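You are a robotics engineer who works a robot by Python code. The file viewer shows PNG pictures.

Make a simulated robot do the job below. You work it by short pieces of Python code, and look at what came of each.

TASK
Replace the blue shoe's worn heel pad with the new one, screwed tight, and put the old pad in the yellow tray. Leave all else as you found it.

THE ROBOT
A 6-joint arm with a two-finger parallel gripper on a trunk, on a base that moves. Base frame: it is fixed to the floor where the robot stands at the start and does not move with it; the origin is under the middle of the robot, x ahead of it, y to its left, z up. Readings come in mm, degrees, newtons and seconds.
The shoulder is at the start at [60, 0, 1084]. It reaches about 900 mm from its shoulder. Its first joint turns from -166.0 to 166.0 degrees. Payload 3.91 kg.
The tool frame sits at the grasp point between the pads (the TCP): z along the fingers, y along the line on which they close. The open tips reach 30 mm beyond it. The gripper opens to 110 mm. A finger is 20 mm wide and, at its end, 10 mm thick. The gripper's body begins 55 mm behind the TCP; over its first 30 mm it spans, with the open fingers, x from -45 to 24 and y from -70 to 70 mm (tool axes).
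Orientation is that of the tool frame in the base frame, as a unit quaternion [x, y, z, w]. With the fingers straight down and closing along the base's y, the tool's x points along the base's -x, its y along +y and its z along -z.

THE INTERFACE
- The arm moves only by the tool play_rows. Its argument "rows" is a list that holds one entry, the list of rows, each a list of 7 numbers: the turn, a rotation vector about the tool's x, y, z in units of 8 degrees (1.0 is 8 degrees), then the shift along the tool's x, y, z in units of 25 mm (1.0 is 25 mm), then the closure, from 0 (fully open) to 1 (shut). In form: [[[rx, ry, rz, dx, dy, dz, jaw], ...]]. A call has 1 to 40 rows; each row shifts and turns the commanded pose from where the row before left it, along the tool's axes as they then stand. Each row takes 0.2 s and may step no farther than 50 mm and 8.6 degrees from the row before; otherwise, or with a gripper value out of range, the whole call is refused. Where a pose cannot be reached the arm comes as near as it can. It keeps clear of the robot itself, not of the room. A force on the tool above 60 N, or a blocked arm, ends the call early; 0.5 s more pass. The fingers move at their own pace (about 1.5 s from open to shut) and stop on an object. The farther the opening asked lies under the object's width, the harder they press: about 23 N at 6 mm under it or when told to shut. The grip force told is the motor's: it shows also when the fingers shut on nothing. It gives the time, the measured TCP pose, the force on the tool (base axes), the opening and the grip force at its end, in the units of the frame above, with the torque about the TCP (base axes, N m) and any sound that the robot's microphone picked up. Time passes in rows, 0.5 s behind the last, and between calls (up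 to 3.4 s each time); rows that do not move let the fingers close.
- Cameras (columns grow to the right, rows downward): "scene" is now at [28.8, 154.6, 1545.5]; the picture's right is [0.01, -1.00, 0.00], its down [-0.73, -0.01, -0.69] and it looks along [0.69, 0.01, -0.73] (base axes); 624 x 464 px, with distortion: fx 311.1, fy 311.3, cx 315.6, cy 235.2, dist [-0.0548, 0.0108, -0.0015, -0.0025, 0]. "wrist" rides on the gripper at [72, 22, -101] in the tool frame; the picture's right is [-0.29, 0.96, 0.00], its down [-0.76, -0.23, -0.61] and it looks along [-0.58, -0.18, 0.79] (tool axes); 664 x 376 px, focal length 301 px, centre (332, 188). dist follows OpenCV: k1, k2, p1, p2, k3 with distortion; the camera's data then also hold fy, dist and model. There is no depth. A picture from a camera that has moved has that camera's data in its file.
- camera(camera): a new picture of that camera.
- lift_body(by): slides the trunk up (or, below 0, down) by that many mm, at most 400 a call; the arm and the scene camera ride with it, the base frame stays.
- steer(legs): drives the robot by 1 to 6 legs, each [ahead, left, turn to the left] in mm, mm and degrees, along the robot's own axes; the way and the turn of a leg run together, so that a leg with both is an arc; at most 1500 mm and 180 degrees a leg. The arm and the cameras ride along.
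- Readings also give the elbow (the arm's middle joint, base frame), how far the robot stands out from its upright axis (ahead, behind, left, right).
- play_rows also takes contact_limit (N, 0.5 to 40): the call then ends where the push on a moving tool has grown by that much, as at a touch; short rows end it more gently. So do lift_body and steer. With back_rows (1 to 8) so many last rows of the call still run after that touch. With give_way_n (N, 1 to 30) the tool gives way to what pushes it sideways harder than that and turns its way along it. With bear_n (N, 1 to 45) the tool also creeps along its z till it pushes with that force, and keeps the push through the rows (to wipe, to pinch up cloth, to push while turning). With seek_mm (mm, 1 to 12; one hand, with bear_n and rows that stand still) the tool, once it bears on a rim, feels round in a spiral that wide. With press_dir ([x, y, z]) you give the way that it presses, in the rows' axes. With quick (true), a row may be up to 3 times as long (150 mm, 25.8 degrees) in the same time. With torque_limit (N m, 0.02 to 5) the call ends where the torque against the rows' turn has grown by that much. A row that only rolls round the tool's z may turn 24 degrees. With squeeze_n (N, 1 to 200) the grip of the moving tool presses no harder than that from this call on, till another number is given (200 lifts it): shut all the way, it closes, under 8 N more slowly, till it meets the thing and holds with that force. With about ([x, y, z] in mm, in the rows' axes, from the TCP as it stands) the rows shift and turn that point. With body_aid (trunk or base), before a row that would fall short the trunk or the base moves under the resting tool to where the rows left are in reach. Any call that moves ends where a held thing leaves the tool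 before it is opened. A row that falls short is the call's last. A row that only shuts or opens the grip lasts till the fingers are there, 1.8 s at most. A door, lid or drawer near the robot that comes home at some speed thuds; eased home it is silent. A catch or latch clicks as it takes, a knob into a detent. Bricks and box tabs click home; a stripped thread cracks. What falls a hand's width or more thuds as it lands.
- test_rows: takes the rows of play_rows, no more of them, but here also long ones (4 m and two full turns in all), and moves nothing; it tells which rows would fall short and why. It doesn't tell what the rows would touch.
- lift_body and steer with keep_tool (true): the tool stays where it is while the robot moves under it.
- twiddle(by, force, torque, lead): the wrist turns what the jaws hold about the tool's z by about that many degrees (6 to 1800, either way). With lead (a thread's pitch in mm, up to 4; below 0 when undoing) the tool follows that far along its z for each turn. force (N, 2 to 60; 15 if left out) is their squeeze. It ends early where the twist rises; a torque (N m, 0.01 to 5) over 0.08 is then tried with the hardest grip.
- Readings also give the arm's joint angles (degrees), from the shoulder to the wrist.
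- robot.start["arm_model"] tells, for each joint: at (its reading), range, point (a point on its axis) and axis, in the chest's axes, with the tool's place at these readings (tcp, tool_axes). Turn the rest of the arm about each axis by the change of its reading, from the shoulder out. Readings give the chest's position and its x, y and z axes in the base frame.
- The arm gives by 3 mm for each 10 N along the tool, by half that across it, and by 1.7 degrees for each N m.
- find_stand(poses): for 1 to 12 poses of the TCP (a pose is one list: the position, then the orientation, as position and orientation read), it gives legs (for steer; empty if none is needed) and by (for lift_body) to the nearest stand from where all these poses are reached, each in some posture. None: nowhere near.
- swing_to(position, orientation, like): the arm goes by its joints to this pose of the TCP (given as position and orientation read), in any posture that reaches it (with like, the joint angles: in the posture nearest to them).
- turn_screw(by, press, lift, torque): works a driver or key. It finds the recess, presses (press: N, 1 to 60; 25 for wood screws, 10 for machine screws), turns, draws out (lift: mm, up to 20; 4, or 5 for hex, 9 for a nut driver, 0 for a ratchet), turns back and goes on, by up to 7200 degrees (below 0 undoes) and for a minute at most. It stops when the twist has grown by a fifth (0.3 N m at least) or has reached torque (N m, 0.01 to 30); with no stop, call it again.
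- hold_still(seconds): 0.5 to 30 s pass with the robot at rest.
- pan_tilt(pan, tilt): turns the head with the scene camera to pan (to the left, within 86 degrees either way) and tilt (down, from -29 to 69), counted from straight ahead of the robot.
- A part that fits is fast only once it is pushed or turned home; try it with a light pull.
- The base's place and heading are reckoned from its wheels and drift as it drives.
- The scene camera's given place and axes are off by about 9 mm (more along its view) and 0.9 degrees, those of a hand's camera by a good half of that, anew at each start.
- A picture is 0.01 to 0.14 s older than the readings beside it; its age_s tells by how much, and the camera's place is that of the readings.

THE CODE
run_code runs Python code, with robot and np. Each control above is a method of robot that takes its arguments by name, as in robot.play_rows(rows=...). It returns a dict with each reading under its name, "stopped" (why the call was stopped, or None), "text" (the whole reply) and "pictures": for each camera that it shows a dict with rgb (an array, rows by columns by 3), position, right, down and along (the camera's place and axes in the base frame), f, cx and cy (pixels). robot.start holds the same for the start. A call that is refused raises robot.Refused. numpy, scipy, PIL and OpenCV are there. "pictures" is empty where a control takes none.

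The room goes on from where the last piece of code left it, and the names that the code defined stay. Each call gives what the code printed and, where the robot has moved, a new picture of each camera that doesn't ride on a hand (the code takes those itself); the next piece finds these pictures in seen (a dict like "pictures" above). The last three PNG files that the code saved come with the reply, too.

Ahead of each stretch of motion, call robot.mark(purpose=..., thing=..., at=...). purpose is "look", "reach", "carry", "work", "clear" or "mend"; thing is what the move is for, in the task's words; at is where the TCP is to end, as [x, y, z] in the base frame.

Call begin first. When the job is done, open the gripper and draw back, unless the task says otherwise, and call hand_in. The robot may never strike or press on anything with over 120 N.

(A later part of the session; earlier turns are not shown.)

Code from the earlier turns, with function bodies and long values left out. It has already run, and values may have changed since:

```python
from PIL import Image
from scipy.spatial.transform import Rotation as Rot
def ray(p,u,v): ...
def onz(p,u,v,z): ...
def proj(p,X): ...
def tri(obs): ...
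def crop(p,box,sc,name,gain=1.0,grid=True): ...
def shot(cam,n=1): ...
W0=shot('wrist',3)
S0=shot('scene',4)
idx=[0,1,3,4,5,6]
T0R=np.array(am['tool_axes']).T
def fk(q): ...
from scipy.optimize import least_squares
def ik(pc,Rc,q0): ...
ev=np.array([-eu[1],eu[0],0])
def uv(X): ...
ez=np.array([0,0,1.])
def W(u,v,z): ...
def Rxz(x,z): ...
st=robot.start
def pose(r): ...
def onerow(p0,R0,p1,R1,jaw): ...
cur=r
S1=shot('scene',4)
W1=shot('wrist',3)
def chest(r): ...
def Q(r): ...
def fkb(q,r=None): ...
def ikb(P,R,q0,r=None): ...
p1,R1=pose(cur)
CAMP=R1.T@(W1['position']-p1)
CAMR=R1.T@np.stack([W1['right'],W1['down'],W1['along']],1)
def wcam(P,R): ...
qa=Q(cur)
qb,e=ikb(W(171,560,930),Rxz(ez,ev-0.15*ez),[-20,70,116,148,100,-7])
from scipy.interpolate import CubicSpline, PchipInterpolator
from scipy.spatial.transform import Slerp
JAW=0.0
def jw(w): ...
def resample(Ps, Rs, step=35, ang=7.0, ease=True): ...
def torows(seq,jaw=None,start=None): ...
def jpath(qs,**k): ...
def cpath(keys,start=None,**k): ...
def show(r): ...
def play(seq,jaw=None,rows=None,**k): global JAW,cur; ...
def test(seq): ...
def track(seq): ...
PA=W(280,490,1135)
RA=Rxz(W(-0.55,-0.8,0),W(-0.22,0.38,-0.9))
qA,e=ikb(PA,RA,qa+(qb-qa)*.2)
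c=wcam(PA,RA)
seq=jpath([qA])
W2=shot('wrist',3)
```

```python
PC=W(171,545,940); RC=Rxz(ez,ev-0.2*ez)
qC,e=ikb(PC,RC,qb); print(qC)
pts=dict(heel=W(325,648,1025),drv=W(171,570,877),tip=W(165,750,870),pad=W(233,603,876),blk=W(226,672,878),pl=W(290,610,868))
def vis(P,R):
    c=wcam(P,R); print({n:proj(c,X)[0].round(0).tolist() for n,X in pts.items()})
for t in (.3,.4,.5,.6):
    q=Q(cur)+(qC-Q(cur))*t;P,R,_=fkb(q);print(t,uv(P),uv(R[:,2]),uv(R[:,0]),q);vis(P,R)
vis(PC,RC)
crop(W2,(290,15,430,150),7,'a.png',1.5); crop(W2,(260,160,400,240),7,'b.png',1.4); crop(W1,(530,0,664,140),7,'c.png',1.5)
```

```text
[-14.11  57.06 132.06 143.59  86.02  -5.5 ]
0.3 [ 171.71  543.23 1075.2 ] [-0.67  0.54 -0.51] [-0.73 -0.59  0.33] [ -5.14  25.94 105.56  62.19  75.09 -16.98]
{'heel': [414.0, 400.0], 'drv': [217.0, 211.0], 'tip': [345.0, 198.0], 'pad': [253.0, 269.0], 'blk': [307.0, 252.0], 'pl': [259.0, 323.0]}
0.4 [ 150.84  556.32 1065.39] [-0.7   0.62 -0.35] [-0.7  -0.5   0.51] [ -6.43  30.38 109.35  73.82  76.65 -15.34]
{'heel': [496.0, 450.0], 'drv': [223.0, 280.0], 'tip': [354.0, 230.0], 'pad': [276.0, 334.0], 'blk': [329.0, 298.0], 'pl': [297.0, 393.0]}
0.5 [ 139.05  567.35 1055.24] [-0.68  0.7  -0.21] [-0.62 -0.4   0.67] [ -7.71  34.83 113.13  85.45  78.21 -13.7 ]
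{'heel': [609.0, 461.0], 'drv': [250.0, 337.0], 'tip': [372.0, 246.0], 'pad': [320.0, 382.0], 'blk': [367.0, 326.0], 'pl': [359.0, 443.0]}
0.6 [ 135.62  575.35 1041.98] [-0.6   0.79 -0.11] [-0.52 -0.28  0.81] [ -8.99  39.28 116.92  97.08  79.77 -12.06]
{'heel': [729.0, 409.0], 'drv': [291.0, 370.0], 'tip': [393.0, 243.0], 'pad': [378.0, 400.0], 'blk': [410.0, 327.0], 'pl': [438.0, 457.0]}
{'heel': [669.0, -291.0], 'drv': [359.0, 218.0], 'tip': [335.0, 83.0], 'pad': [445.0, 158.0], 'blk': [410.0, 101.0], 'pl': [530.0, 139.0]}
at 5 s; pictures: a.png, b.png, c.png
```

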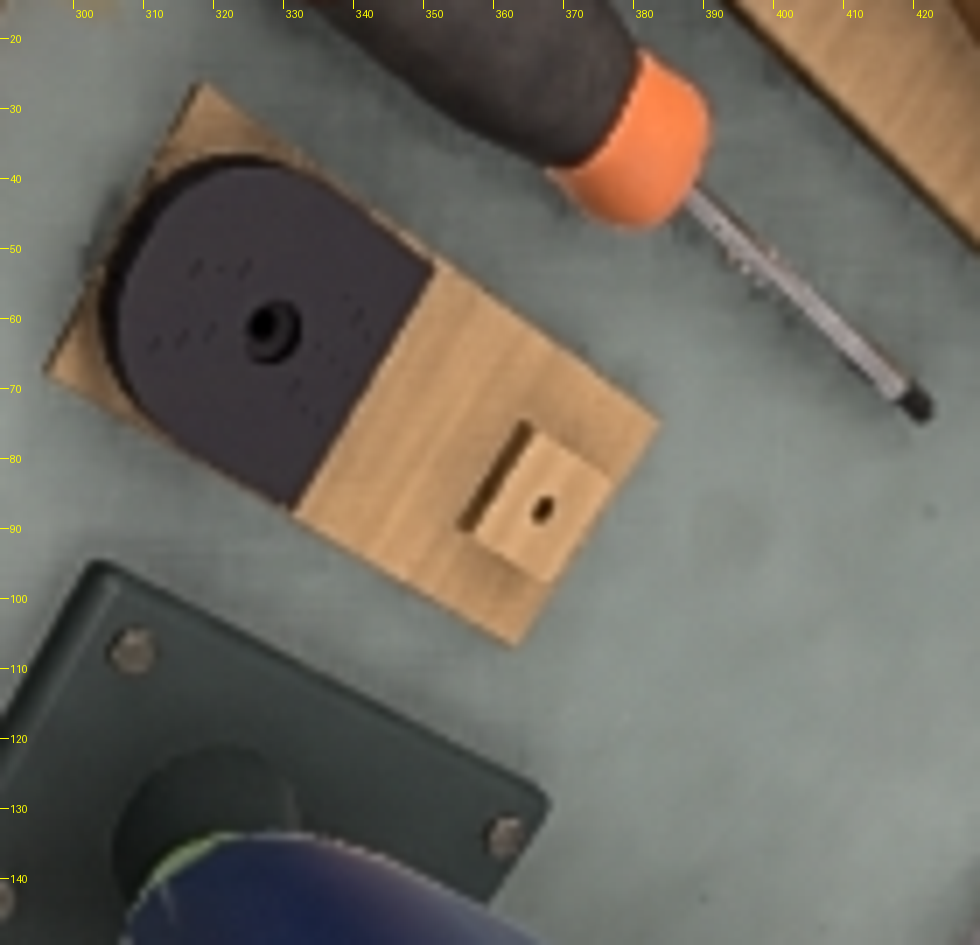

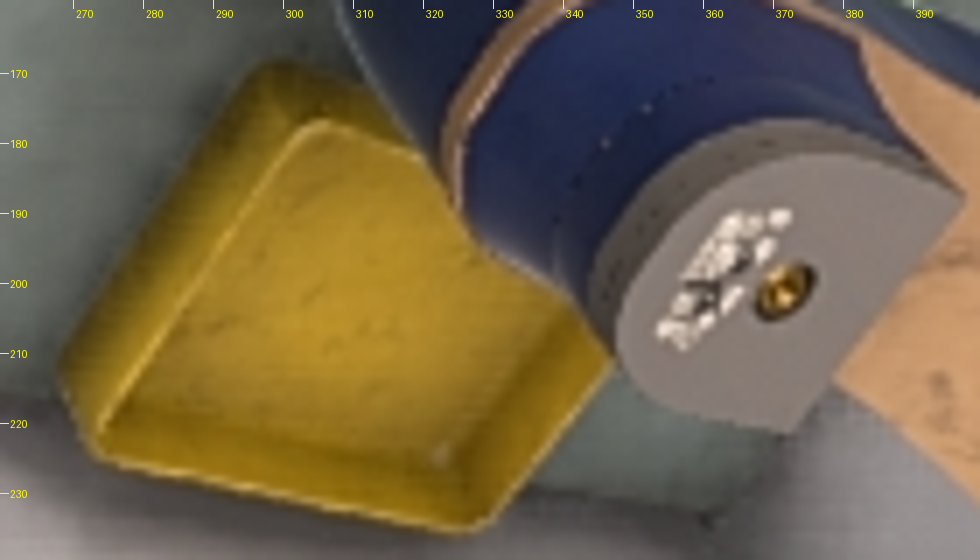

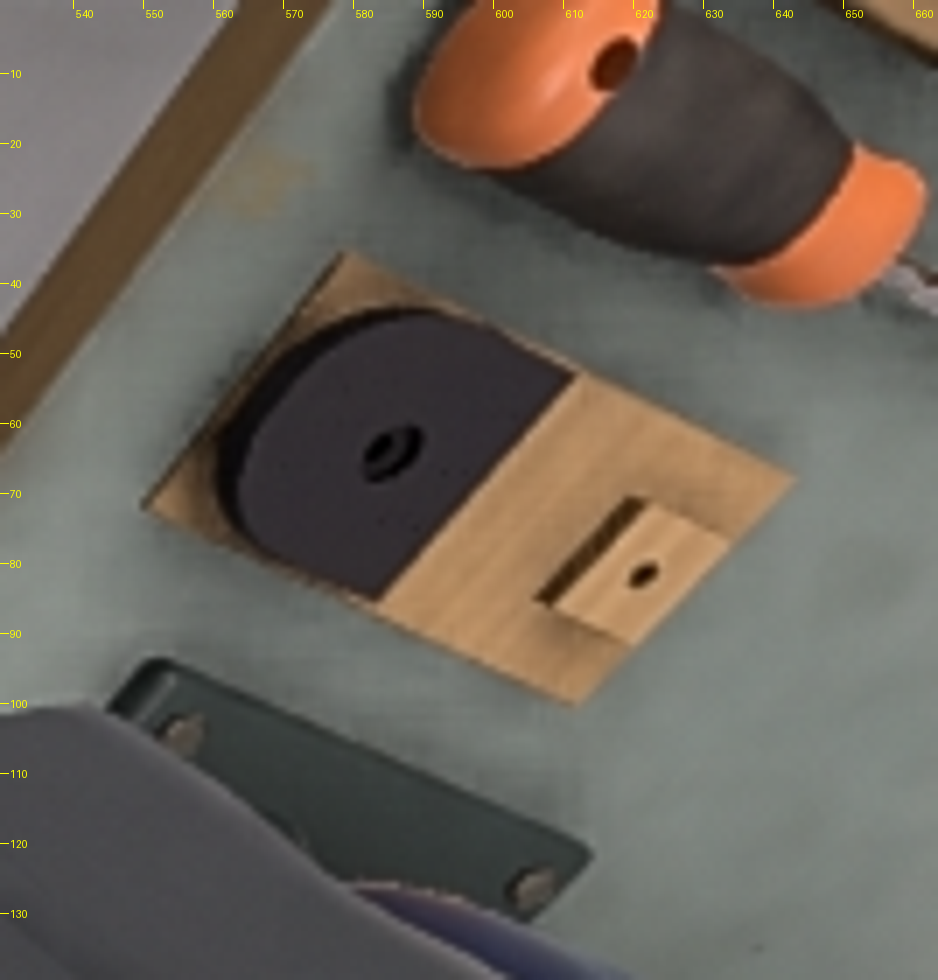

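```python
W1['pose']=(p1,R1)
PB=W(200,530,1040); RB=Rxz(W(-0.76,-0.22,0.6),W(-0.52,0.72,-0.46))
qB,e=ikb(PB,RB,Q(cur)+(qC-Q(cur))*.45); print(qB,e); vis(PB,RB)
seq=jpath([qB]); test(seq); track(seq)
play(seq)
def wshot(n=3):
    w=shot('wrist',n); w['pose']=pose(cur); return w
W3=wshot()
crop(W3,(0,0,664,376),1.6,'a.png',1.3)
```

```text
[  0.8   28.54 113.66  73.91  67.46  -7.13] 1.7712987648862274e-13
{'heel': [546.0, 270.0], 'drv': [264.0, 196.0], 'tip': [374.0, 131.0], 'pad': [325.0, 233.0], 'blk': [366.0, 196.0], 'pl': [356.0, 278.0]}
12 rows: every row is in reach
[ 274.  494. 1128.] [-0.25  0.39 -0.88] [ -1.  13.  95.  30.  70. -21.] 0.0
[ 263.  499. 1116.] [-0.31  0.42 -0.85] [ -1.  15.  97.  34.  70. -20.] 0.0
[ 252.  504. 1104.] [-0.37  0.45 -0.81] [ -1.  16.  99.  38.  70. -19.] 0.0
[ 243.  508. 1094.] [-0.42  0.48 -0.77] [ -1.  18. 101.  43.  69. -17.] 0.0
[ 234.  512. 1085.] [-0.46  0.51 -0.73] [ -0.  19. 102.  47.  69. -16.] 0.0
[ 226.  516. 1077.] [-0.49  0.54 -0.69] [ -0.  21. 104.  51.  69. -14.] 0.0
[ 219.  519. 1070.] [-0.51  0.57 -0.64] [ -0.  22. 106.  55.  69. -13.] 0.0
[ 213.  522. 1063.] [-0.53  0.6  -0.6 ] [  0.  24. 108.  59.  68. -12.] 0.0
[ 208.  525. 1056.] [-0.53  0.64 -0.56] [  0.  25. 109.  64.  68. -10.] 0.0
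[ 204.  527. 1050.] [-0.53  0.67 -0.52] [  1.  26. 111.  68.  68.  -9.] 0.0
[ 201.  529. 1043.] [-0.53  0.7  -0.48] [  1.  28. 113.  72.  68.  -8.] 0.0
[ 200.  530. 1040.] [-0.52  0.72 -0.46] [  1.  29. 114.  74.  67.  -7.] 0.0
t 7.6 uvz [ 200.46  527.85 1040.2 ] z [-0.525, 0.714, -0.464] x [-0.784, -0.192, 0.59] F [0.16 0.12 0.1 ] T [0.0, 0.0, -0.05] w 110.0 0.1 q [  0.9  28.2 113.8  73.5  67.5  -6.6] stop None
   > joints allow a turn about the tool's z of: [180.0, -160.0]
at 8 s; pictures: scene, a.png
```

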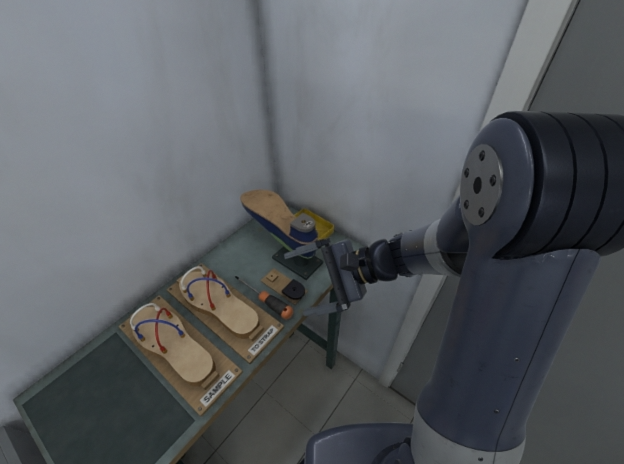

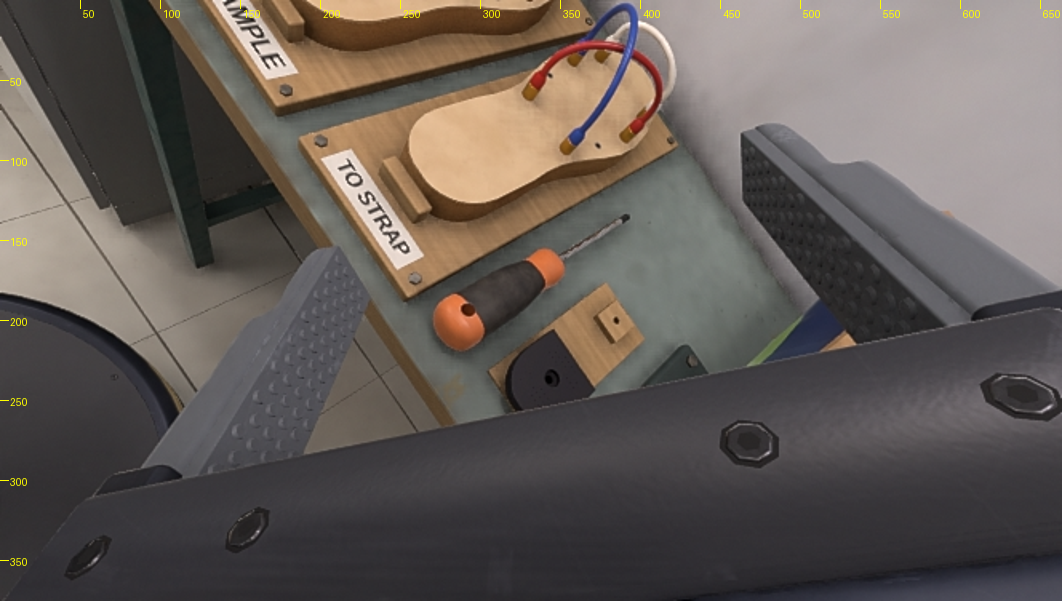

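```python
crop(W3,(295,165,445,265),7,'a.png',1.4); crop(W3,(240,120,400,230),6.5,'b.png',1.3)
print('blk',[ (uv(x[0]),x[1]) for x in [tri([(W1,621.4,81.6),(W2,367.1,87.3),(W3,385.3,200.2)])]])
print('pad',[ (uv(x[0]),x[1]) for x in [tri([(W1,585.7,64.3),(W2,328.5,61.8),(W3,344,236.3)])]])
```

```text
blk [(array([239.38, 663.48, 905.84]), [1.88, 0.78, 2.61])]
pad [(array([241.28, 598.02, 905.23]), [1.6, 1.56, 3.14])]
at 8 s; pictures: a.png, b.png
```

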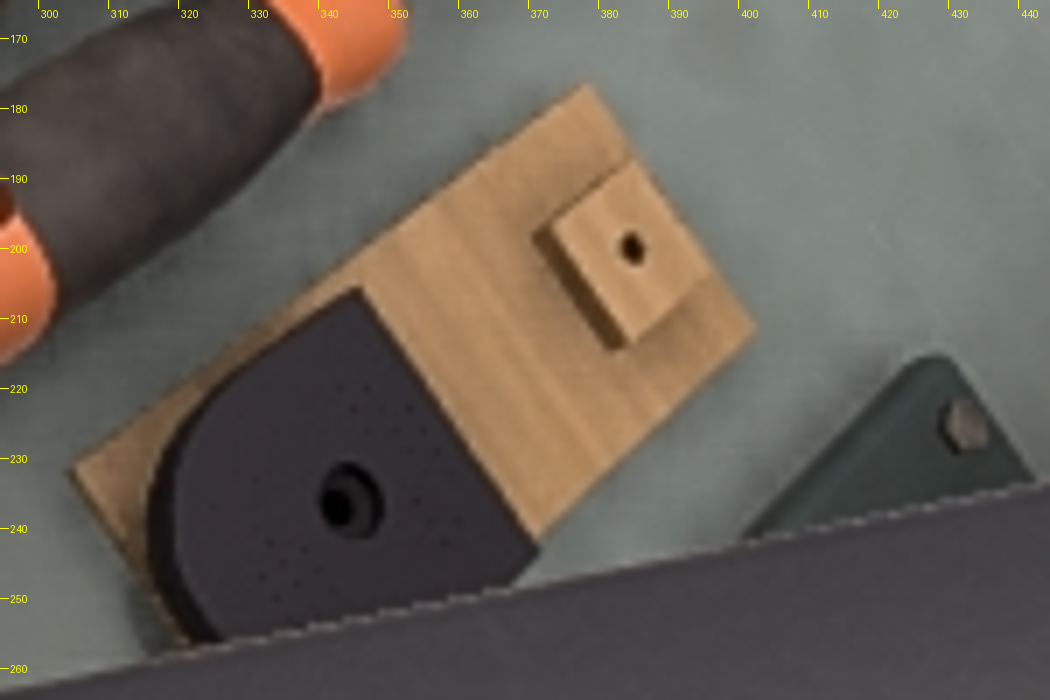

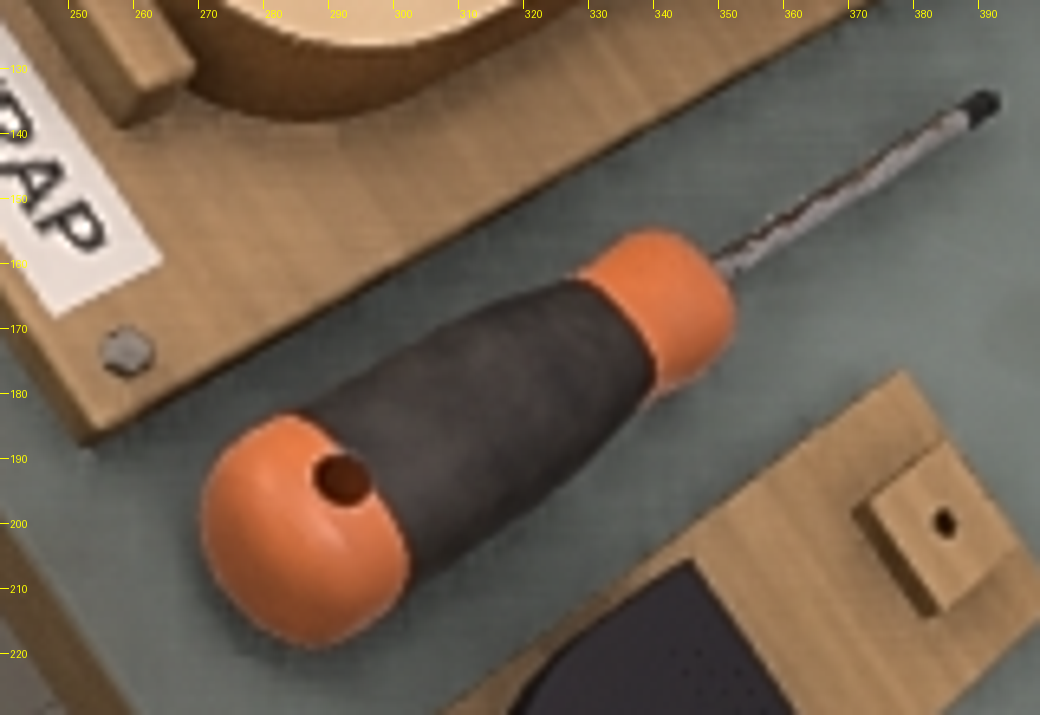

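```python
OBS={}
PICS={'W1':W1,'W2':W2,'W3':W3,'S1':S1,'S0':S0}
def add(pic,box,sc,**d):
    for n,(x,y) in d.items(): OBS[(pic,n)]=(x/sc+box[0]-.5,y/sc+box[1]-.5)
add('W1',(530,0),7,blk=(643,574),pad=(393,453),bFL=(345,251),bFR=(143,507),bBL=(797,481),bBR=(577,709),pL=(578,374),pR=(379,602),sFL=(183,733),sBL=(533,887),hang=(615,63))
add('W2',(290,15),7,blk=(543,509),pad=(273,331),bFL=(204,82),bFR=(45,373),bBL=(661,420),bBR=(516,650),pL=(436,267),pR=(292,513),sFL=(132,650),sBL=(506,836),tip=(928,417))
add('W2',(260,160),7,heel=(785,291),hL=(966,194),hR=(793,435)); add('W2',(230,0),4,sFR=(235,573),sand=(903,148))
add('W3',(295,165),7,blk=(632,248),pad=(352,501),bFL=(70,468),bBL=(588,81),bBR=(758,327),pL=(359,286),pR=(541,550),sBL=(966,425))
add('W3',(240,120),6.5,hang=(343,480),tip=(997,98),bolt=(128,350)); add('W3',(0,0),1.6,sand=(598,145.5))
add('S1',(200,170),6,blk=(432,636),pad=(565,712),bFL=(578,806),bFR=(648,722),bBL=(364,660),bBR=(443,590),sFL=(633,620),sBL=(461,512),sFR=(706,542),hang=(512,835),heel=(621,309),bolt=(474,930),tip=(212,639),sand=(12,805),hL=(543,318),hR=(624,258))
add('S0',(190,160),7,blk=(334,640),pad=(464,712),sFL=(551,625),sBL=(378,511),sFR=(642,541),heel=(511,270),hang=(390,835),bolt=(349,935))
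def corr(p,d):
    M=np.stack([p['right'],p['down'],p['along']],1); U,_,Vt=np.linalg.svd(M); M=U@Vt
    M2=M@Rot.from_rotvec(np.radians(d[3:6])).as_matrix()
    q={k:v for k,v in p.items()}; q.update(position=np.array(p['position'])+M@d[:3],right=M2[:,0],down=M2[:,1],along=M2[:,2])
    if len(d)>6:
        q['f']=p['f']*(1+d[6]/100); q['fy']=p.get('fy',p['f'])*(1+d[6]/100)
    return q
def BA(sp=0.5,sa=0.1,sf=0.3,verbose=True):
    global DW,DS,PTS,DP
    names=sorted({n for (_,n) in OBS if sum(1 for k in OBS if k[1]==n)>1}); pics=sorted({p for p,_ in OBS})
    X0=[tri([(PICS[p],*OBS[(p,n)]) for p in pics if (p,n) in OBS])[0] for n in names]
    def un(x):
        return x[:7],x[7:14],dict(zip(pics,x[14:14+6*len(pics)].reshape(-1,6))),dict(zip(names,x[14+6*len(pics):].reshape(-1,3)))
    def f(x,rep=False):
        dw,ds,dp,X=un(x); res=[dw/np.array([3,3,4,.4,.4,.4,sf]),ds/np.array([5,5,8,.6,.6,.6,sf])]
        for p in pics:
            c=corr(corr(PICS[p],dw if p[0]=='W' else ds),dp[p])
            res.append(dp[p]/(np.array([4,4,4,.3,.3,.3]) if p[1:]=='0' else np.array([sp]*3+[sa]*3)))
            ns=[n for n in names if (p,n) in OBS]
            if not ns: continue
            e=proj(c,[X[n] for n in ns])-np.array([OBS[(p,n)] for n in ns]); res.append(e.ravel()/0.35)
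            if rep: print(p,'rms',np.sqrt((e**2).mean()).round(2),'dp',dp[p],[(n,x.round(1).tolist()) for n,x in zip(ns,e) if np.abs(x).max()>0.8])
        return np.concatenate(res)
    s=least_squares(f,np.r_[np.zeros(14+6*len(pics)),np.ravel(X0)],loss='soft_l1',f_scale=2)
    DW,DS,DP,PTS=un(s.x); sd=np.sqrt(np.diag(np.linalg.inv(s.jac.T@s.jac))); a,b,_,sX=un(sd)
    if verbose:
        f(s.x,True); print('DW',DW,a); print('DS',DS,b)
        for n in names: print(n,uv(PTS[n]),sX[n])
BA()
```

```text
S0 rms 0.2 dp [-0.14 -0.12 -1.24 -0.07 -0.06 -0.23] []
S1 rms 1.62 dp [ 0.02 -0.01 -0.01  0.03  0.01  0.05] [('sand', [-0.1, -9.0])]
W1 rms 0.17 dp [-0.02 -0.02  0.03  0.04 -0.04  0.03] []
W2 rms 0.2 dp [ 0.07  0.05  0.2  -0.02  0.07  0.01] []
W3 rms 1.08 dp [-0.11 -0.02 -0.15 -0.05 -0.04 -0.05] [('sand', [-5.2, 0.1])]
DW [-2.14  0.56  5.41 -0.46 -0.14 -0.19  0.13] [1.31 1.34 3.07 0.22 0.18 0.2  0.3 ]
DS [ 1.64 -0.62 -7.65  0.91  0.26  1.04 -0.07] [4.11 3.59 4.51 0.27 0.29 0.34 0.29]
bBL [218.84 712.96 859.25] [2.81 3.19 4.35]
bBR [272.13 715.58 858.38] [3.07 2.93 4.29]
bFL [221.8  588.63 858.84] [2.35 2.55 4.29]
bFR [275.05 590.9  857.49] [2.63 2.43 4.3 ]
blk [245.68 694.55 865.92] [2.82 2.89 4.17]
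bolt [149.91 577.95 867.41] [2.04 2.68 4.09]
hL [ 308.83  668.26 1033.39] [3.45 2.6  3.37]
hR [ 352.23  661.55 1040.78] [4.09 2.45 3.55]
hang [184.17 586.78 886.  ] [2.18 2.59 4.  ]
heel [ 332.76  646.96 1034.11] [3.72 2.42 3.56]
pL [223.04 635.5  877.28] [2.62 2.92 4.51]
pR [271.12 636.85 877.65] [2.76 2.56 4.17]
pad [247.55 614.44 876.97] [2.52 2.48 4.04]
sBL [306.8  734.26 869.18] [3.27 2.8  4.09]
sFL [308.83 628.35 868.71] [2.91 2.43 4.24]
sFR [365.64 629.79 869.04] [4.02 2.33 5.35]
sand [ 99.31 837.38 811.36] [2.87 4.73 4.98]
tip [183.91 777.78 857.45] [2.96 3.75 4.36]
at 8 s; pictures: none, as the robot has not moved
```

```python
for k in [k for k in OBS if k[1]=='sand']: del OBS[k]
PC=W(184,560,930); RC=Rxz(ez,ev-0.15*ez)
qC,e=ikb(PC,RC,qC); print(qC,e)
seq=jpath([qC]); test(seq); track(seq)
```

```text
[-13.53  60.65 127.62 142.74  88.06  -5.06] 1.1985192447412124e-12
12 rows: every row is in reach
[ 195.  532. 1038.] [-0.53  0.73 -0.43] [  1.  30. 114.  76.  68.  -7.] 0.0
[ 186.  541. 1034.] [-0.54  0.76 -0.36] [ -1.  32. 115.  82.  70.  -6.] 0.0
[ 179.  549. 1030.] [-0.53  0.79 -0.3 ] [ -2.  35. 117.  87.  72.  -6.] 0.0
[ 173.  557. 1024.] [-0.51  0.83 -0.24] [ -3.  38. 118.  93.  73.  -6.] 0.0
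[ 170.  563. 1018.] [-0.48  0.86 -0.18] [ -4.  40. 119.  99.  75.  -6.] 0.0
[ 168.  568. 1010.] [-0.43  0.89 -0.14] [ -6.  43. 120. 106.  77.  -6.] 0.0
[ 168.  572. 1000.] [-0.37  0.92 -0.11] [ -7.  46. 121. 112.  79.  -6.] 0.0
[170. 574. 988.] [-0.3   0.95 -0.09] [ -8.  49. 123. 118.  81.  -6.] 0.0
[173. 574. 974.] [-0.23  0.97 -0.09] [-10.  52. 124. 125.  83.  -5.] 0.0
[177. 571. 958.] [-0.14  0.98 -0.1 ] [-11.  56. 125. 132.  85.  -5.] 0.0
[181. 564. 940.] [-0.05  0.99 -0.13] [-13.  59. 127. 139.  87.  -5.] 0.0
[184. 560. 930.] [-0.    0.99 -0.15] [-14.  61. 128. 143.  88.  -5.] 0.0
at 8 s; pictures: scene
```

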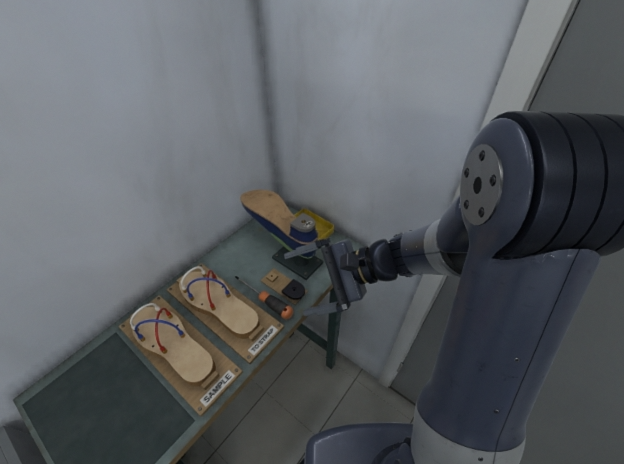

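```python
play(seq,jaw=jw(80))
W4=wshot(); S4=shot('scene',3)
crop(W4,(0,0,664,376),1.6,'a.png',1.3); crop(W4,(280,60,500,270),4.5,'b.png',1.4)
```

```text
t 10.3 uvz [184.13 561.78 930.  ] z [0.005, 0.99, -0.142] x [0.001, 0.142, 0.99] F [-0.62  0.14  0.2 ] T [0.0, 0.01, 0.02] w 79.9 0.1 q [-13.9  60.8 127.4 143.3  88.6  -4.9] stop None
   > joints allow a turn about the tool's z of: [170.0, -160.0]
at 10 s; pictures: scene, a.png, b.png
```

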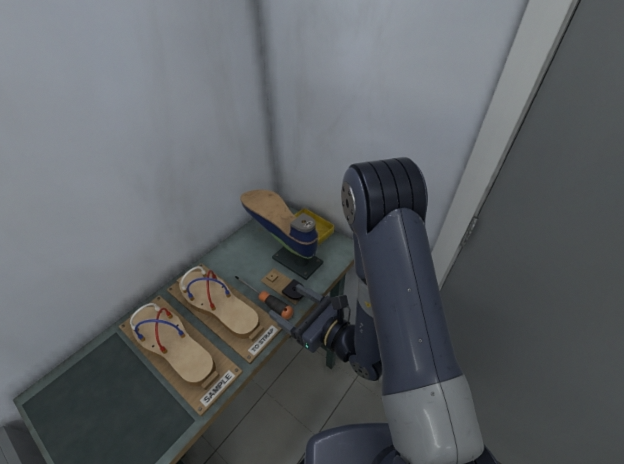

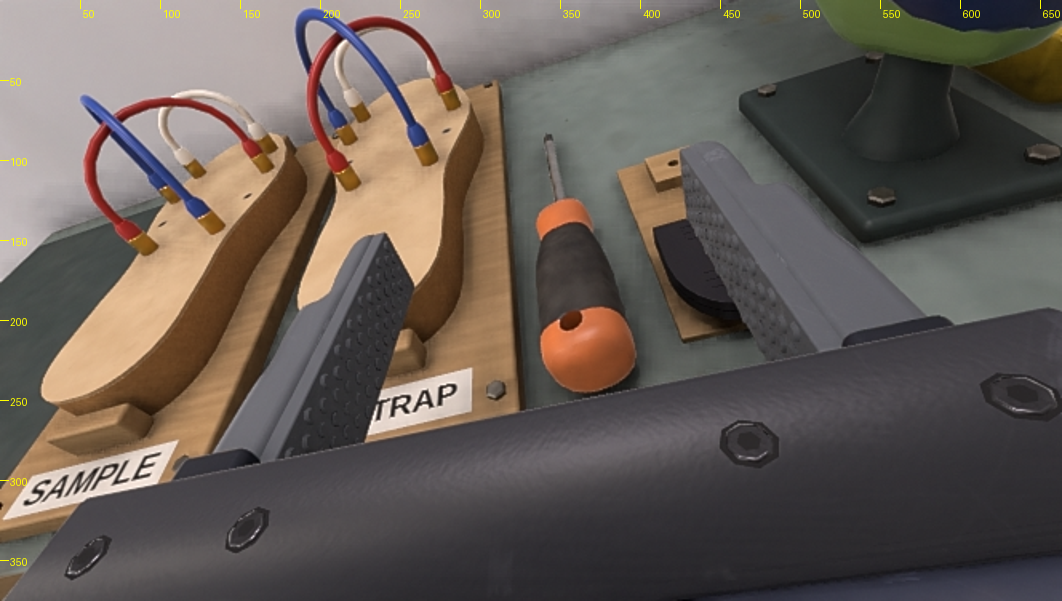

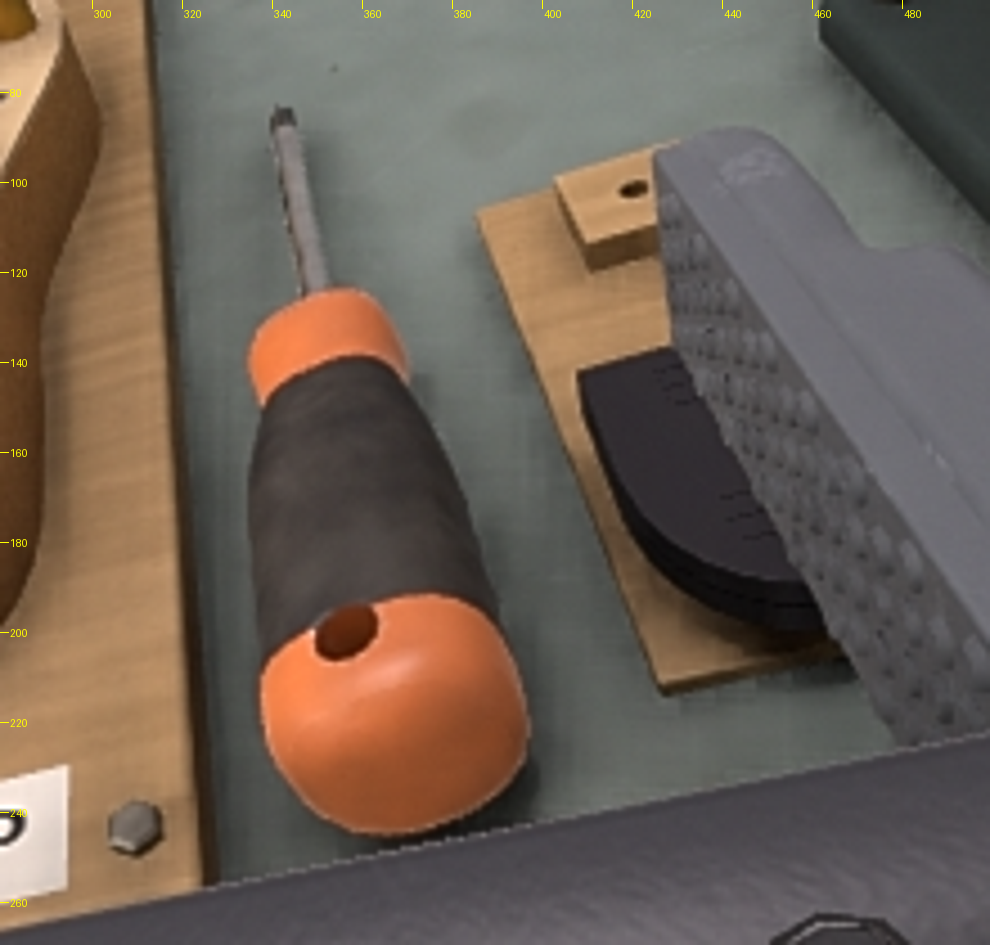

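```python
PICS['W4']=W4
add('W4',(280,60),4.5,blk=(633,188),bBL=(476,212),bFL=(662,685),pL=(578,372),hang=(346,632),bolt=(135,826),speck=(334,68),kBL=(554,177),kFL=(587,245))
add('W4',(0,0),1.6,sBL=(767,89.5),sFL=(881,195.5),sFR=(1042,151.5))
add('W2',(290,15),7,speck=(930,512),kBL=(613,478),kFL=(538,428))
add('W3',(295,165),7,kBL=(633,158),kFL=(552,223))
BA()
crop(W4,(440,20,664,160),4.5,'a.png',1.6); crop(W4,(170,0,330,130),6,'b.png',1.2); crop(W3,(310,0,440,110),7,'c.png',1.2)
```

```text
S0 rms 0.22 dp [-0.03 -0.1  -0.57 -0.05 -0.04 -0.09] []
S1 rms 0.23 dp [-0.01 -0.03 -0.01  0.02  0.01  0.03] [('bFL', [-0.9, -0.0])]
W1 rms 0.18 dp [ 0.02  0.02  0.16 -0.02 -0.03 -0.01] []
W2 rms 0.16 dp [ 0.    0.25  0.17 -0.07  0.03 -0.03] []
W3 rms 0.12 dp [-0.22 -0.41 -0.15  0.09 -0.04 -0.05] []
W4 rms 0.09 dp [ 0.13  0.17 -0.07 -0.    0.06  0.1 ] []
DW [-2.25  2.22  9.79 -0.08  0.22 -0.01  0.11] [0.98 0.76 2.77 0.15 0.11 0.18 0.27]
DS [-1.37 -2.94 -5.77  0.82  0.21  0.7  -0.07] [3.89 3.35 3.9  0.25 0.26 0.29 0.29]
bBL [218.03 717.39 857.44] [2.07 2.08 2.61]
bBR [271.41 719.45 857.08] [2.33 2.09 2.92]
bFL [221.3  592.41 857.59] [1.87 1.81 2.85]
bFR [274.69 594.66 855.95] [2.05 1.81 3.07]
blk [244.93 697.92 865.24] [2.07 1.9  2.52]
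bolt [149.72 581.54 866.56] [1.61 1.95 2.73]
hL [ 310.15  675.01 1029.38] [2.75 2.08 2.58]
hR [ 354.42  669.06 1036.07] [3.31 2.   2.77]
hang [183.85 590.25 884.74] [1.74 1.88 2.68]
heel [ 334.67  654.12 1029.52] [2.97 1.94 2.72]
kBL [232.74 708.59 865.55] [2.13 2.03 2.58]
kFL [233.68 687.17 863.57] [2.09 1.97 2.61]
pL [222.62 639.98 874.7 ] [1.94 1.88 2.62]
pR [270.71 641.19 875.18] [2.19 1.94 3.03]
pad [247.12 618.25 875.26] [1.98 1.81 2.79]
sBL [306.04 737.92 868.02] [2.26 1.8  2.41]
sFL [308.24 631.27 868.67] [2.03 1.58 2.46]
sFR [364.62 633.29 868.5 ] [2.3  1.49 2.53]
speck [196.87 802.28 854.59] [2.43 2.79 2.76]
tip [183.12 780.96 857.42] [2.34 2.69 3.1 ]
at 10 s; pictures: a.png, b.png, c.png
```

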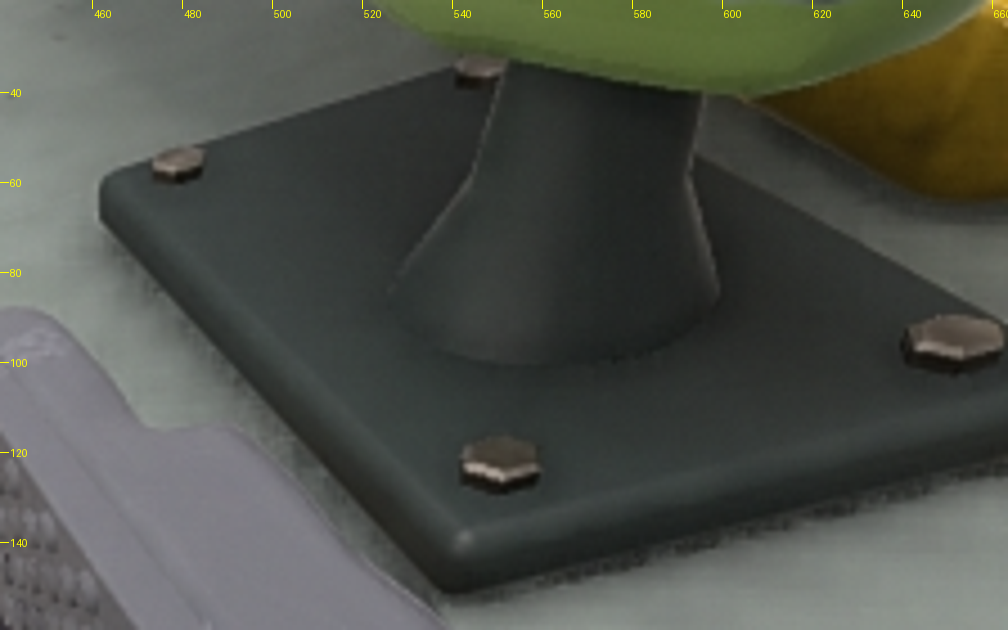

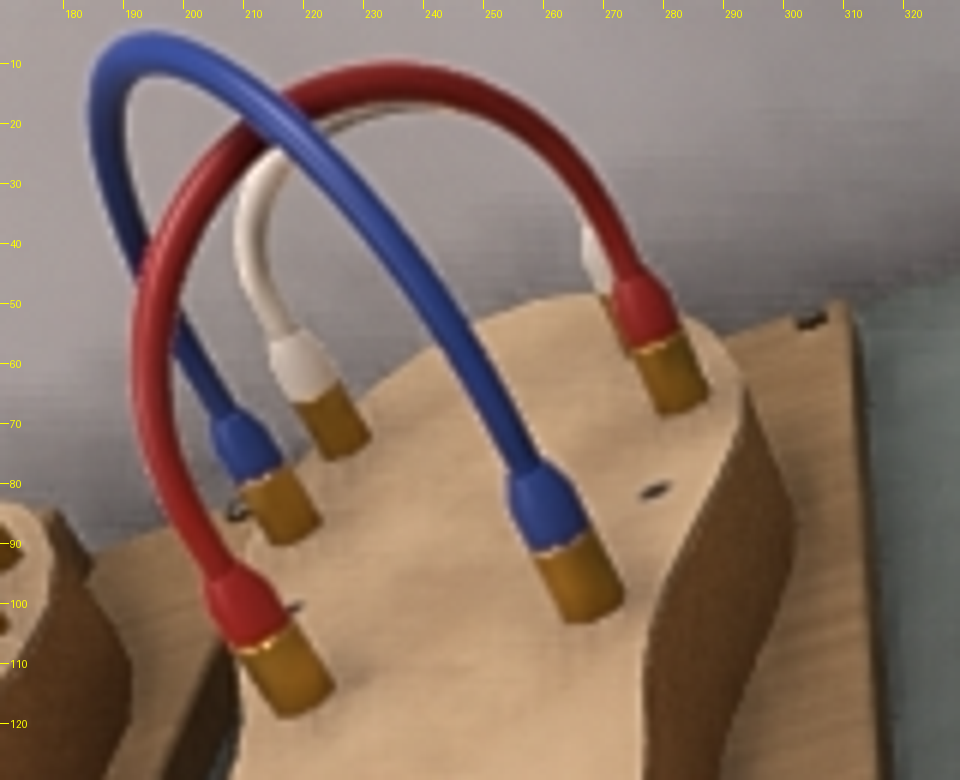

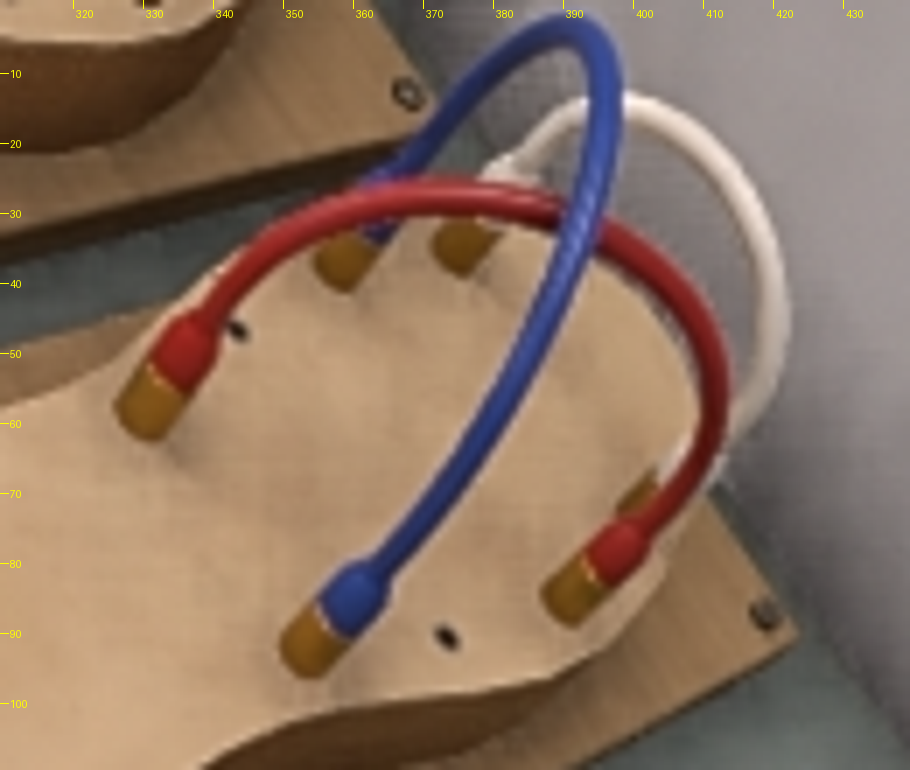

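```python
add('W4',(170,0),6,sh1=(655,490),sh2=(291,609),bolt2=(811,317)); add('W3',(310,0),7,sh1=(447,637),sh2=(237,330),bolt2=(767,613)); add('W2',(230,0),4,sh1=(903,148))
add('W4',(440,20),4.5,sBL=(178,160),sFL=(501,457),sFR=(955,336))
def multi(items,sc,name,gain=1.4):
    ims=[]
    for p,b in items:
        crop(p,b,sc,'_t.jpg',gain); ims.append(Image.open('_t.jpg').copy())
    o=Image.new('RGB',(sum(i.width for i in ims),max(i.height for i in ims))); x=0
    for i in ims: o.paste(i,(x,0)); x+=i.width
    o.save(name)
multi([(W1,(190,140,250,200)),(W3,(445,70,505,140))],9,'a.png',1.8)
multi([(W4,(215,135,275,195)),(W4,(405,80,465,150))],9,'b.png',1.4)
multi([(W2,(405,60,435,90)),(W3,(375,120,405,150)),(W4,(328,72,358,102))],12,'c.png',1.4)
```

```text
at 10 s; pictures: a.png, b.png, c.png
```

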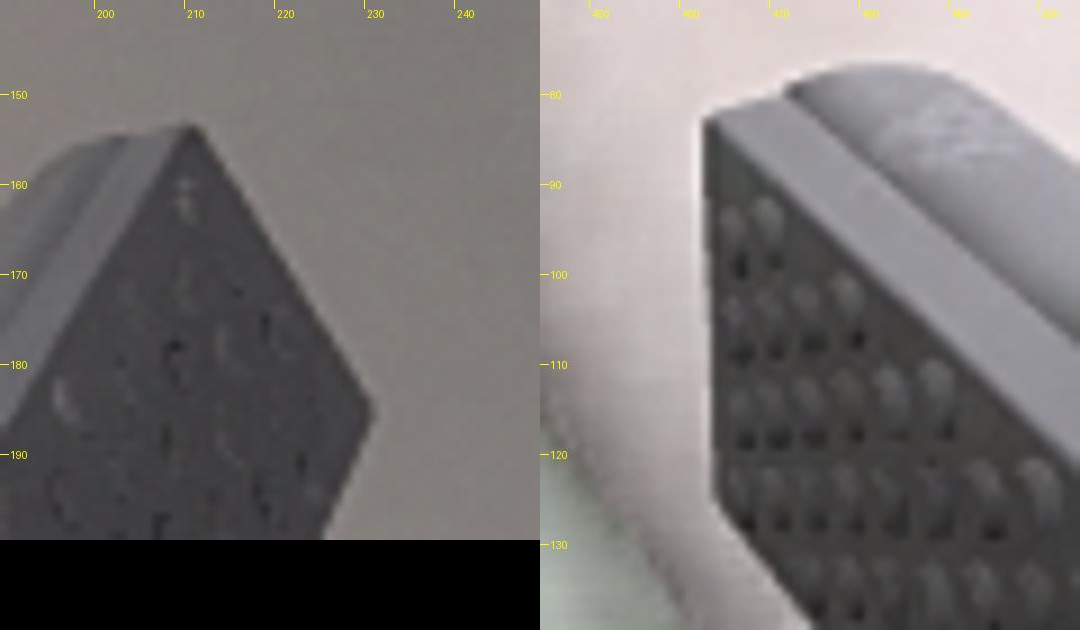

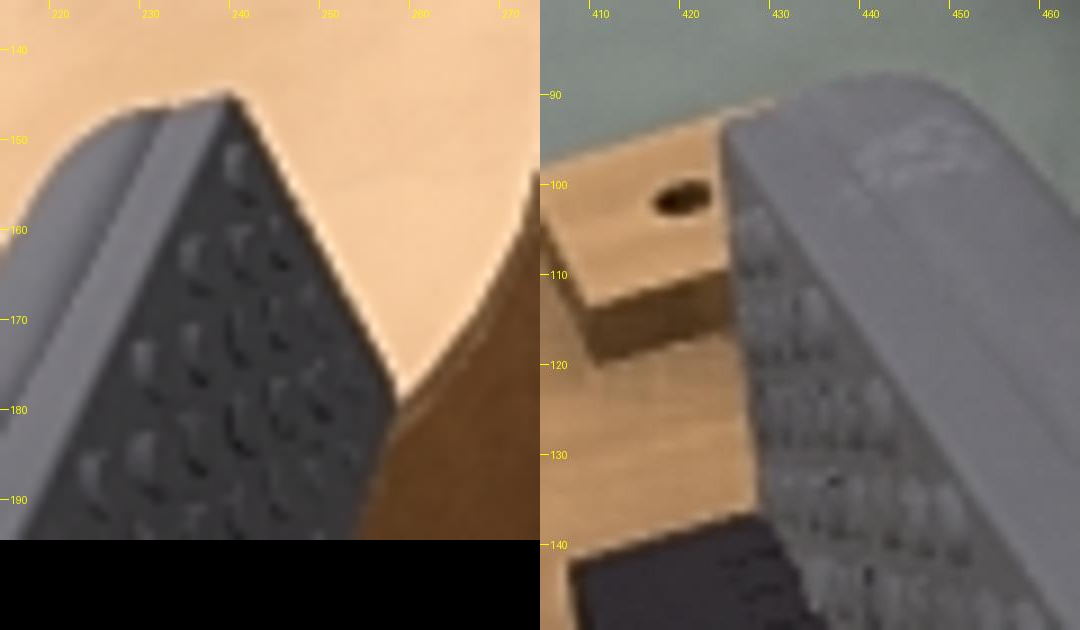

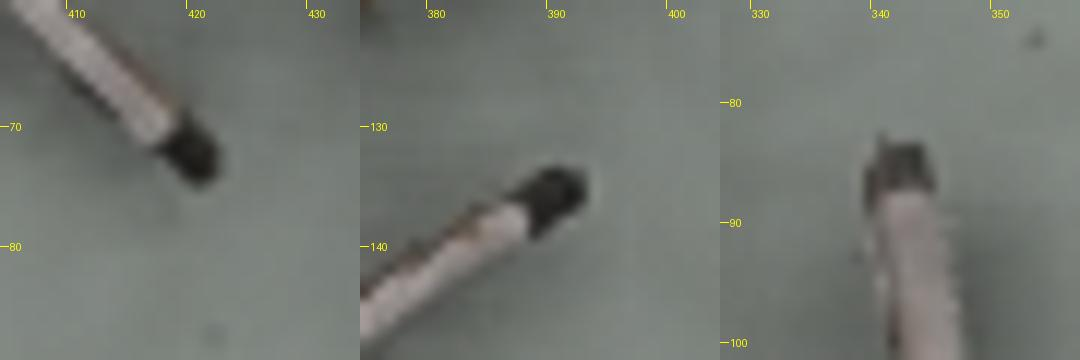

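```python
FING=[(1,-1,110,210.9,153.1),(-1,-1,110,231.3,185.3),(1,1,110,462.6,82.6),(-1,1,110,463.8,125.4),(1,-1,79.9,240.4,144.7),(-1,-1,79.9,259.1,180.1),(1,1,79.9,424.5,93.5)]
ws=[W1,W2,W3,W4]
cp=[w['pose'][1].T@(w['position']-w['pose'][0]) for w in ws]; print(cp)
CAMP=np.mean(cp,0); CAMR=Rot.from_matrix([w['pose'][1].T@np.stack([w['right'],w['down'],w['along']],1) for w in ws]).mean().as_matrix()
TC0=wcam(np.zeros(3),np.eye(3))
add('W2',(405,60),12,tip=(210,173),nk=(174,138),speck=(214,336)); add('W3',(375,120),12,tip=(582-360,181),nk=(523-360,216)); add('W4',(328,72),12,tip=(896-720,148),nk=(902-720,203),speck=(1035-720,39))
def BA(sp=0.5,sa=0.1,sf=0.3,verbose=True):
    global DW,DS,PTS,DP,FG,TC
    names=sorted({n for (_,n) in OBS if sum(1 for k in OBS if k[1]==n)>1}); pics=sorted({p for p,_ in OBS})
    X0=[PTS[n] if n in PTS else tri([(PICS[p],*OBS[(p,n)]) for p in pics if (p,n) in OBS])[0] for n in names]
    def un(x):
        return x[:7],x[7:14],dict(zip(pics,x[17:17+6*len(pics)].reshape(-1,6))),dict(zip(names,x[17+6*len(pics):].reshape(-1,3))),x[14:17]
    def f(x,rep=False):
        dw,ds,dp,X,fg=un(x); res=[dw/np.array([3,3,6,.4,.4,.4,sf]),ds/np.array([5,5,8,.6,.6,.6,sf]),fg/np.array([.7,.5,1.0])]
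        e=proj(corr(TC0,dw),[[a*(10+fg[0]),b*(w/2+fg[1]),30+fg[2]] for a,b,w,_,_ in FING])-np.array([k[3:] for k in FING]); res.append(e.ravel()/.35)
        if rep: print('fing',e.round(1).tolist())
        for p in pics:
            c=corr(corr(PICS[p],dw if p[0]=='W' else ds),dp[p])
            res.append(dp[p]/(np.array([4,4,4,.3,.3,.3]) if p[1:]=='0' else np.array([sp]*3+[sa]*3)))
            ns=[n for n in names if (p,n) in OBS]
            if not ns: continue
            e=proj(c,[X[n] for n in ns])-np.array([OBS[(p,n)] for n in ns]); res.append(e.ravel()/0.35)
            if rep: print(p,'rms',np.sqrt((e**2).mean()).round(2),'dp',dp[p],[(n,x.round(1).tolist()) for n,x in zip(ns,e) if np.abs(x).max()>0.8])
        return np.concatenate(res)
    s=least_squares(f,np.r_[DW,DS,np.zeros(3+6*len(pics)),np.ravel(X0)],loss='soft_l1',f_scale=2,x_scale='jac',max_nfev=40)
    DW,DS,DP,PTS,FG=un(s.x); sd=np.sqrt(np.diag(np.linalg.inv(s.jac.T@s.jac))); a,b,_,sX,c=un(sd); TC=corr(TC0,DW)
    if verbose:
        f(s.x,True); print('DW',DW,a); print('DS',DS,b); print('FG',FG,c)
        for n in names: print(n,uv(PTS[n]),sX[n])
def C(n): return corr(corr(PICS[n],DW if n[0]=='W' else DS),DP.get(n,np.zeros(6)))
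print('pred',proj(corr(TC0,DW),[[a*10,b*w/2,30] for a,b,w,_,_ in FING])-np.array([k[3:] for k in FING]))
BA()
```

```text
[array([  71.42,   21.19, -101.5 ]), array([  71.78,   22.81, -102.04]), array([  72.45,   22.78, -100.13]), array([  72.87,   21.57, -101.31])]
pred [[ 7.71 -1.12]
 [ 6.98 -1.17]
 [-6.79  2.73]
 [-5.85  2.25]
 [ 6.9  -0.78]
 [ 6.02 -2.87]
 [-5.31  2.12]]
fing [[0.0, 0.1], [0.0, 0.3], [-0.1, -0.1], [0.2, 0.4], [0.1, 0.2], [-0.1, -1.6], [-0.2, -0.2]]
S0 rms 0.24 dp [ 0.08  0.08 -0.93 -0.06 -0.04 -0.11] []
S1 rms 0.26 dp [-0.03 -0.02  0.    0.03  0.01  0.03] [('bFL', [-1.0, 0.0])]
W1 rms 0.19 dp [ 0.23  0.06  0.01 -0.01  0.03  0.03] []
W2 rms 0.17 dp [-0.07  0.2   0.1  -0.07 -0.01 -0.01] []
W3 rms 0.12 dp [-0.27 -0.33 -0.26  0.1  -0.04 -0.05] []
W4 rms 0.09 dp [ 0.32  0.22  0.04 -0.02  0.03  0.05] []
DW [-1.83  2.19 14.39 -0.01  0.32 -0.02 -0.05] [0.28 0.52 1.   0.11 0.1  0.07 0.25]
DS [-3.09 -2.44 -3.78  0.83  0.2   0.78 -0.04] [3.92 3.26 3.64 0.24 0.27 0.25 0.29]
FG [-0.23  1.22 -0.81] [0.1  0.35 0.73]
bBL [218.19 720.79 854.4 ] [1.21 1.39 1.6 ]
bBR [271.56 722.4  854.59] [1.55 1.49 2.07]
bFL [221.49 595.84 854.09] [0.91 1.05 1.7 ]
bFR [275.07 597.89 852.69] [1.15 1.16 2.14]
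blk [245.15 701.26 862.19] [1.16 1.17 1.44]
bolt [149.81 584.76 863.31] [0.64 1.18 1.57]
bolt2 [142.4  881.44 864.21] [2.19 3.49 2.21]
hL [ 310.64  677.9  1026.77] [2.22 1.65 2.  ]
hR [ 354.81  671.75 1033.58] [2.93 1.59 2.27]
hang [183.98 593.43 881.53] [0.75 1.12 1.49]
heel [ 335.13  656.93 1026.96] [2.55 1.52 2.22]
kBL [232.96 712.13 862.34] [1.3  1.36 1.58]
kFL [233.91 690.66 860.34] [1.23 1.28 1.58]
nk [183.24 771.77 856.77] [1.45 1.98 1.81]
pL [222.81 643.44 871.35] [0.97 1.11 1.44]
pR [271.05 644.71 871.74] [1.33 1.28 2.09]
pad [247.43 621.59 871.94] [1.03 1.09 1.73]
sBL [306.21 740.68 865.7 ] [1.41 1.11 1.4 ]
sFL [308.52 634.08 866.3 ] [1.06 0.83 1.25]
sFR [365.01 636.12 865.76] [1.37 0.77 1.35]
sh1 [127.55 757.86 890.02] [1.06 1.91 1.5 ]
sh2 [ 63.07 756.4  890.08] [0.95 2.52 1.64]
speck [196.98 805.46 851.53] [1.78 2.27 1.96]
tip [183.28 782.67 856.33] [1.35 1.79 1.67]
at 10 s; pictures: none, as the robot has not moved
```

```python
print(S1['position'],S4['position'])
for w in (W0,W1,W2,W3,W4): print(w['position'],w['right'].round(4).tolist(),w['along'].round(4).tolist())
def orth(M):
    U,_,Vt=np.linalg.svd(M); return U@Vt
def camM(w): return orth(np.stack([w['right'],w['down'],w['along']],1))
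R00=orth(np.array(st['chest axes']).T@T0R)
CR0=R00.T@camM(W0); print(np.degrees(Rot.from_matrix(CR0.T@CAMR).as_rotvec()),CR0.round(4).tolist(),CAMP)
def tp(w):
    R=camM(w)@CR0.T; return np.array(w['position'])-R@np.array([71.9,22.1,-101.1]),R
for w,(P,R) in ((W2,(PA,RA)),(W3,(PB,RB)),(W4,(PC,RC))):
    a,b=tp(w); print('from cam',uv(a),'read',uv(w['pose'][0]),'cmd',uv(P),'dRread',np.degrees(Rot.from_matrix(b.T@w['pose'][1]).as_rotvec()),'dRcmd',np.degrees(Rot.from_matrix(b.T@R).as_rotvec()))
BA(sp=0.3,sa=0.06,sf=5,verbose=False); print(DW,DS,FG,uv(PTS['hang']),uv(PTS['speck']))
```

```text
[ 116.7  264.4 1545.5] [ 117.6  265.  1545.4]
[ 265.2  -87.1 1327.9] [0.2914, 0.9567, -0.0] [0.5819, -0.1773, -0.7937]
[ 354.    22.6 1328.3] [0.2859, 0.9583, -0.0019] [0.581, -0.1749, -0.7949]
[ 442.9  170.2 1223.3] [0.0236, 0.9002, 0.4347] [0.6589, 0.3131, -0.684]
[ 444.8  230.8 1144.5] [0.8639, 0.2019, 0.4614] [0.338, 0.4469, -0.8283]
[ 454.7  240.7 1016.5] [0.7198, -0.6313, -0.2888] [0.3042, 0.6609, -0.6862]
[ 0.05  0.07 -0.06] [[-0.2916, -0.7592, -0.5818], [0.9565, -0.2315, -0.1774], [-0.0001, -0.6083, 0.7937]] [  72.13   22.09 -101.24]
from cam [ 279.06  491.34 1135.99] read [ 279.57  491.07 1134.8 ] cmd [ 280.  490. 1135.] dRread [ 0.   -0.06  0.23] dRcmd [-0.08  0.02  0.14]
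from cam [ 200.32  529.08 1040.63] read [ 200.46  527.85 1040.2 ] cmd [ 200.  530. 1040.] dRread [ 0.23  0.25 -0.02] dRcmd [-0.26  0.12 -0.26]
from cam [183.61 562.   931.3 ] read [184.13 561.78 930.  ] cmd [184. 560. 930.] dRread [-0.03 -0.2   0.05] dRcmd [ 0.24 -0.57 -0.03]
[-1.84  2.26 14.28 -0.    0.32 -0.   -0.07] [-3.41 -2.47 -0.75  0.85  0.24  0.81 -0.41] [-0.23  1.25 -0.86] [183.97 593.22 881.88] [196.99 804.89 852.07]
at 10 s; pictures: none, as the robot has not moved
```

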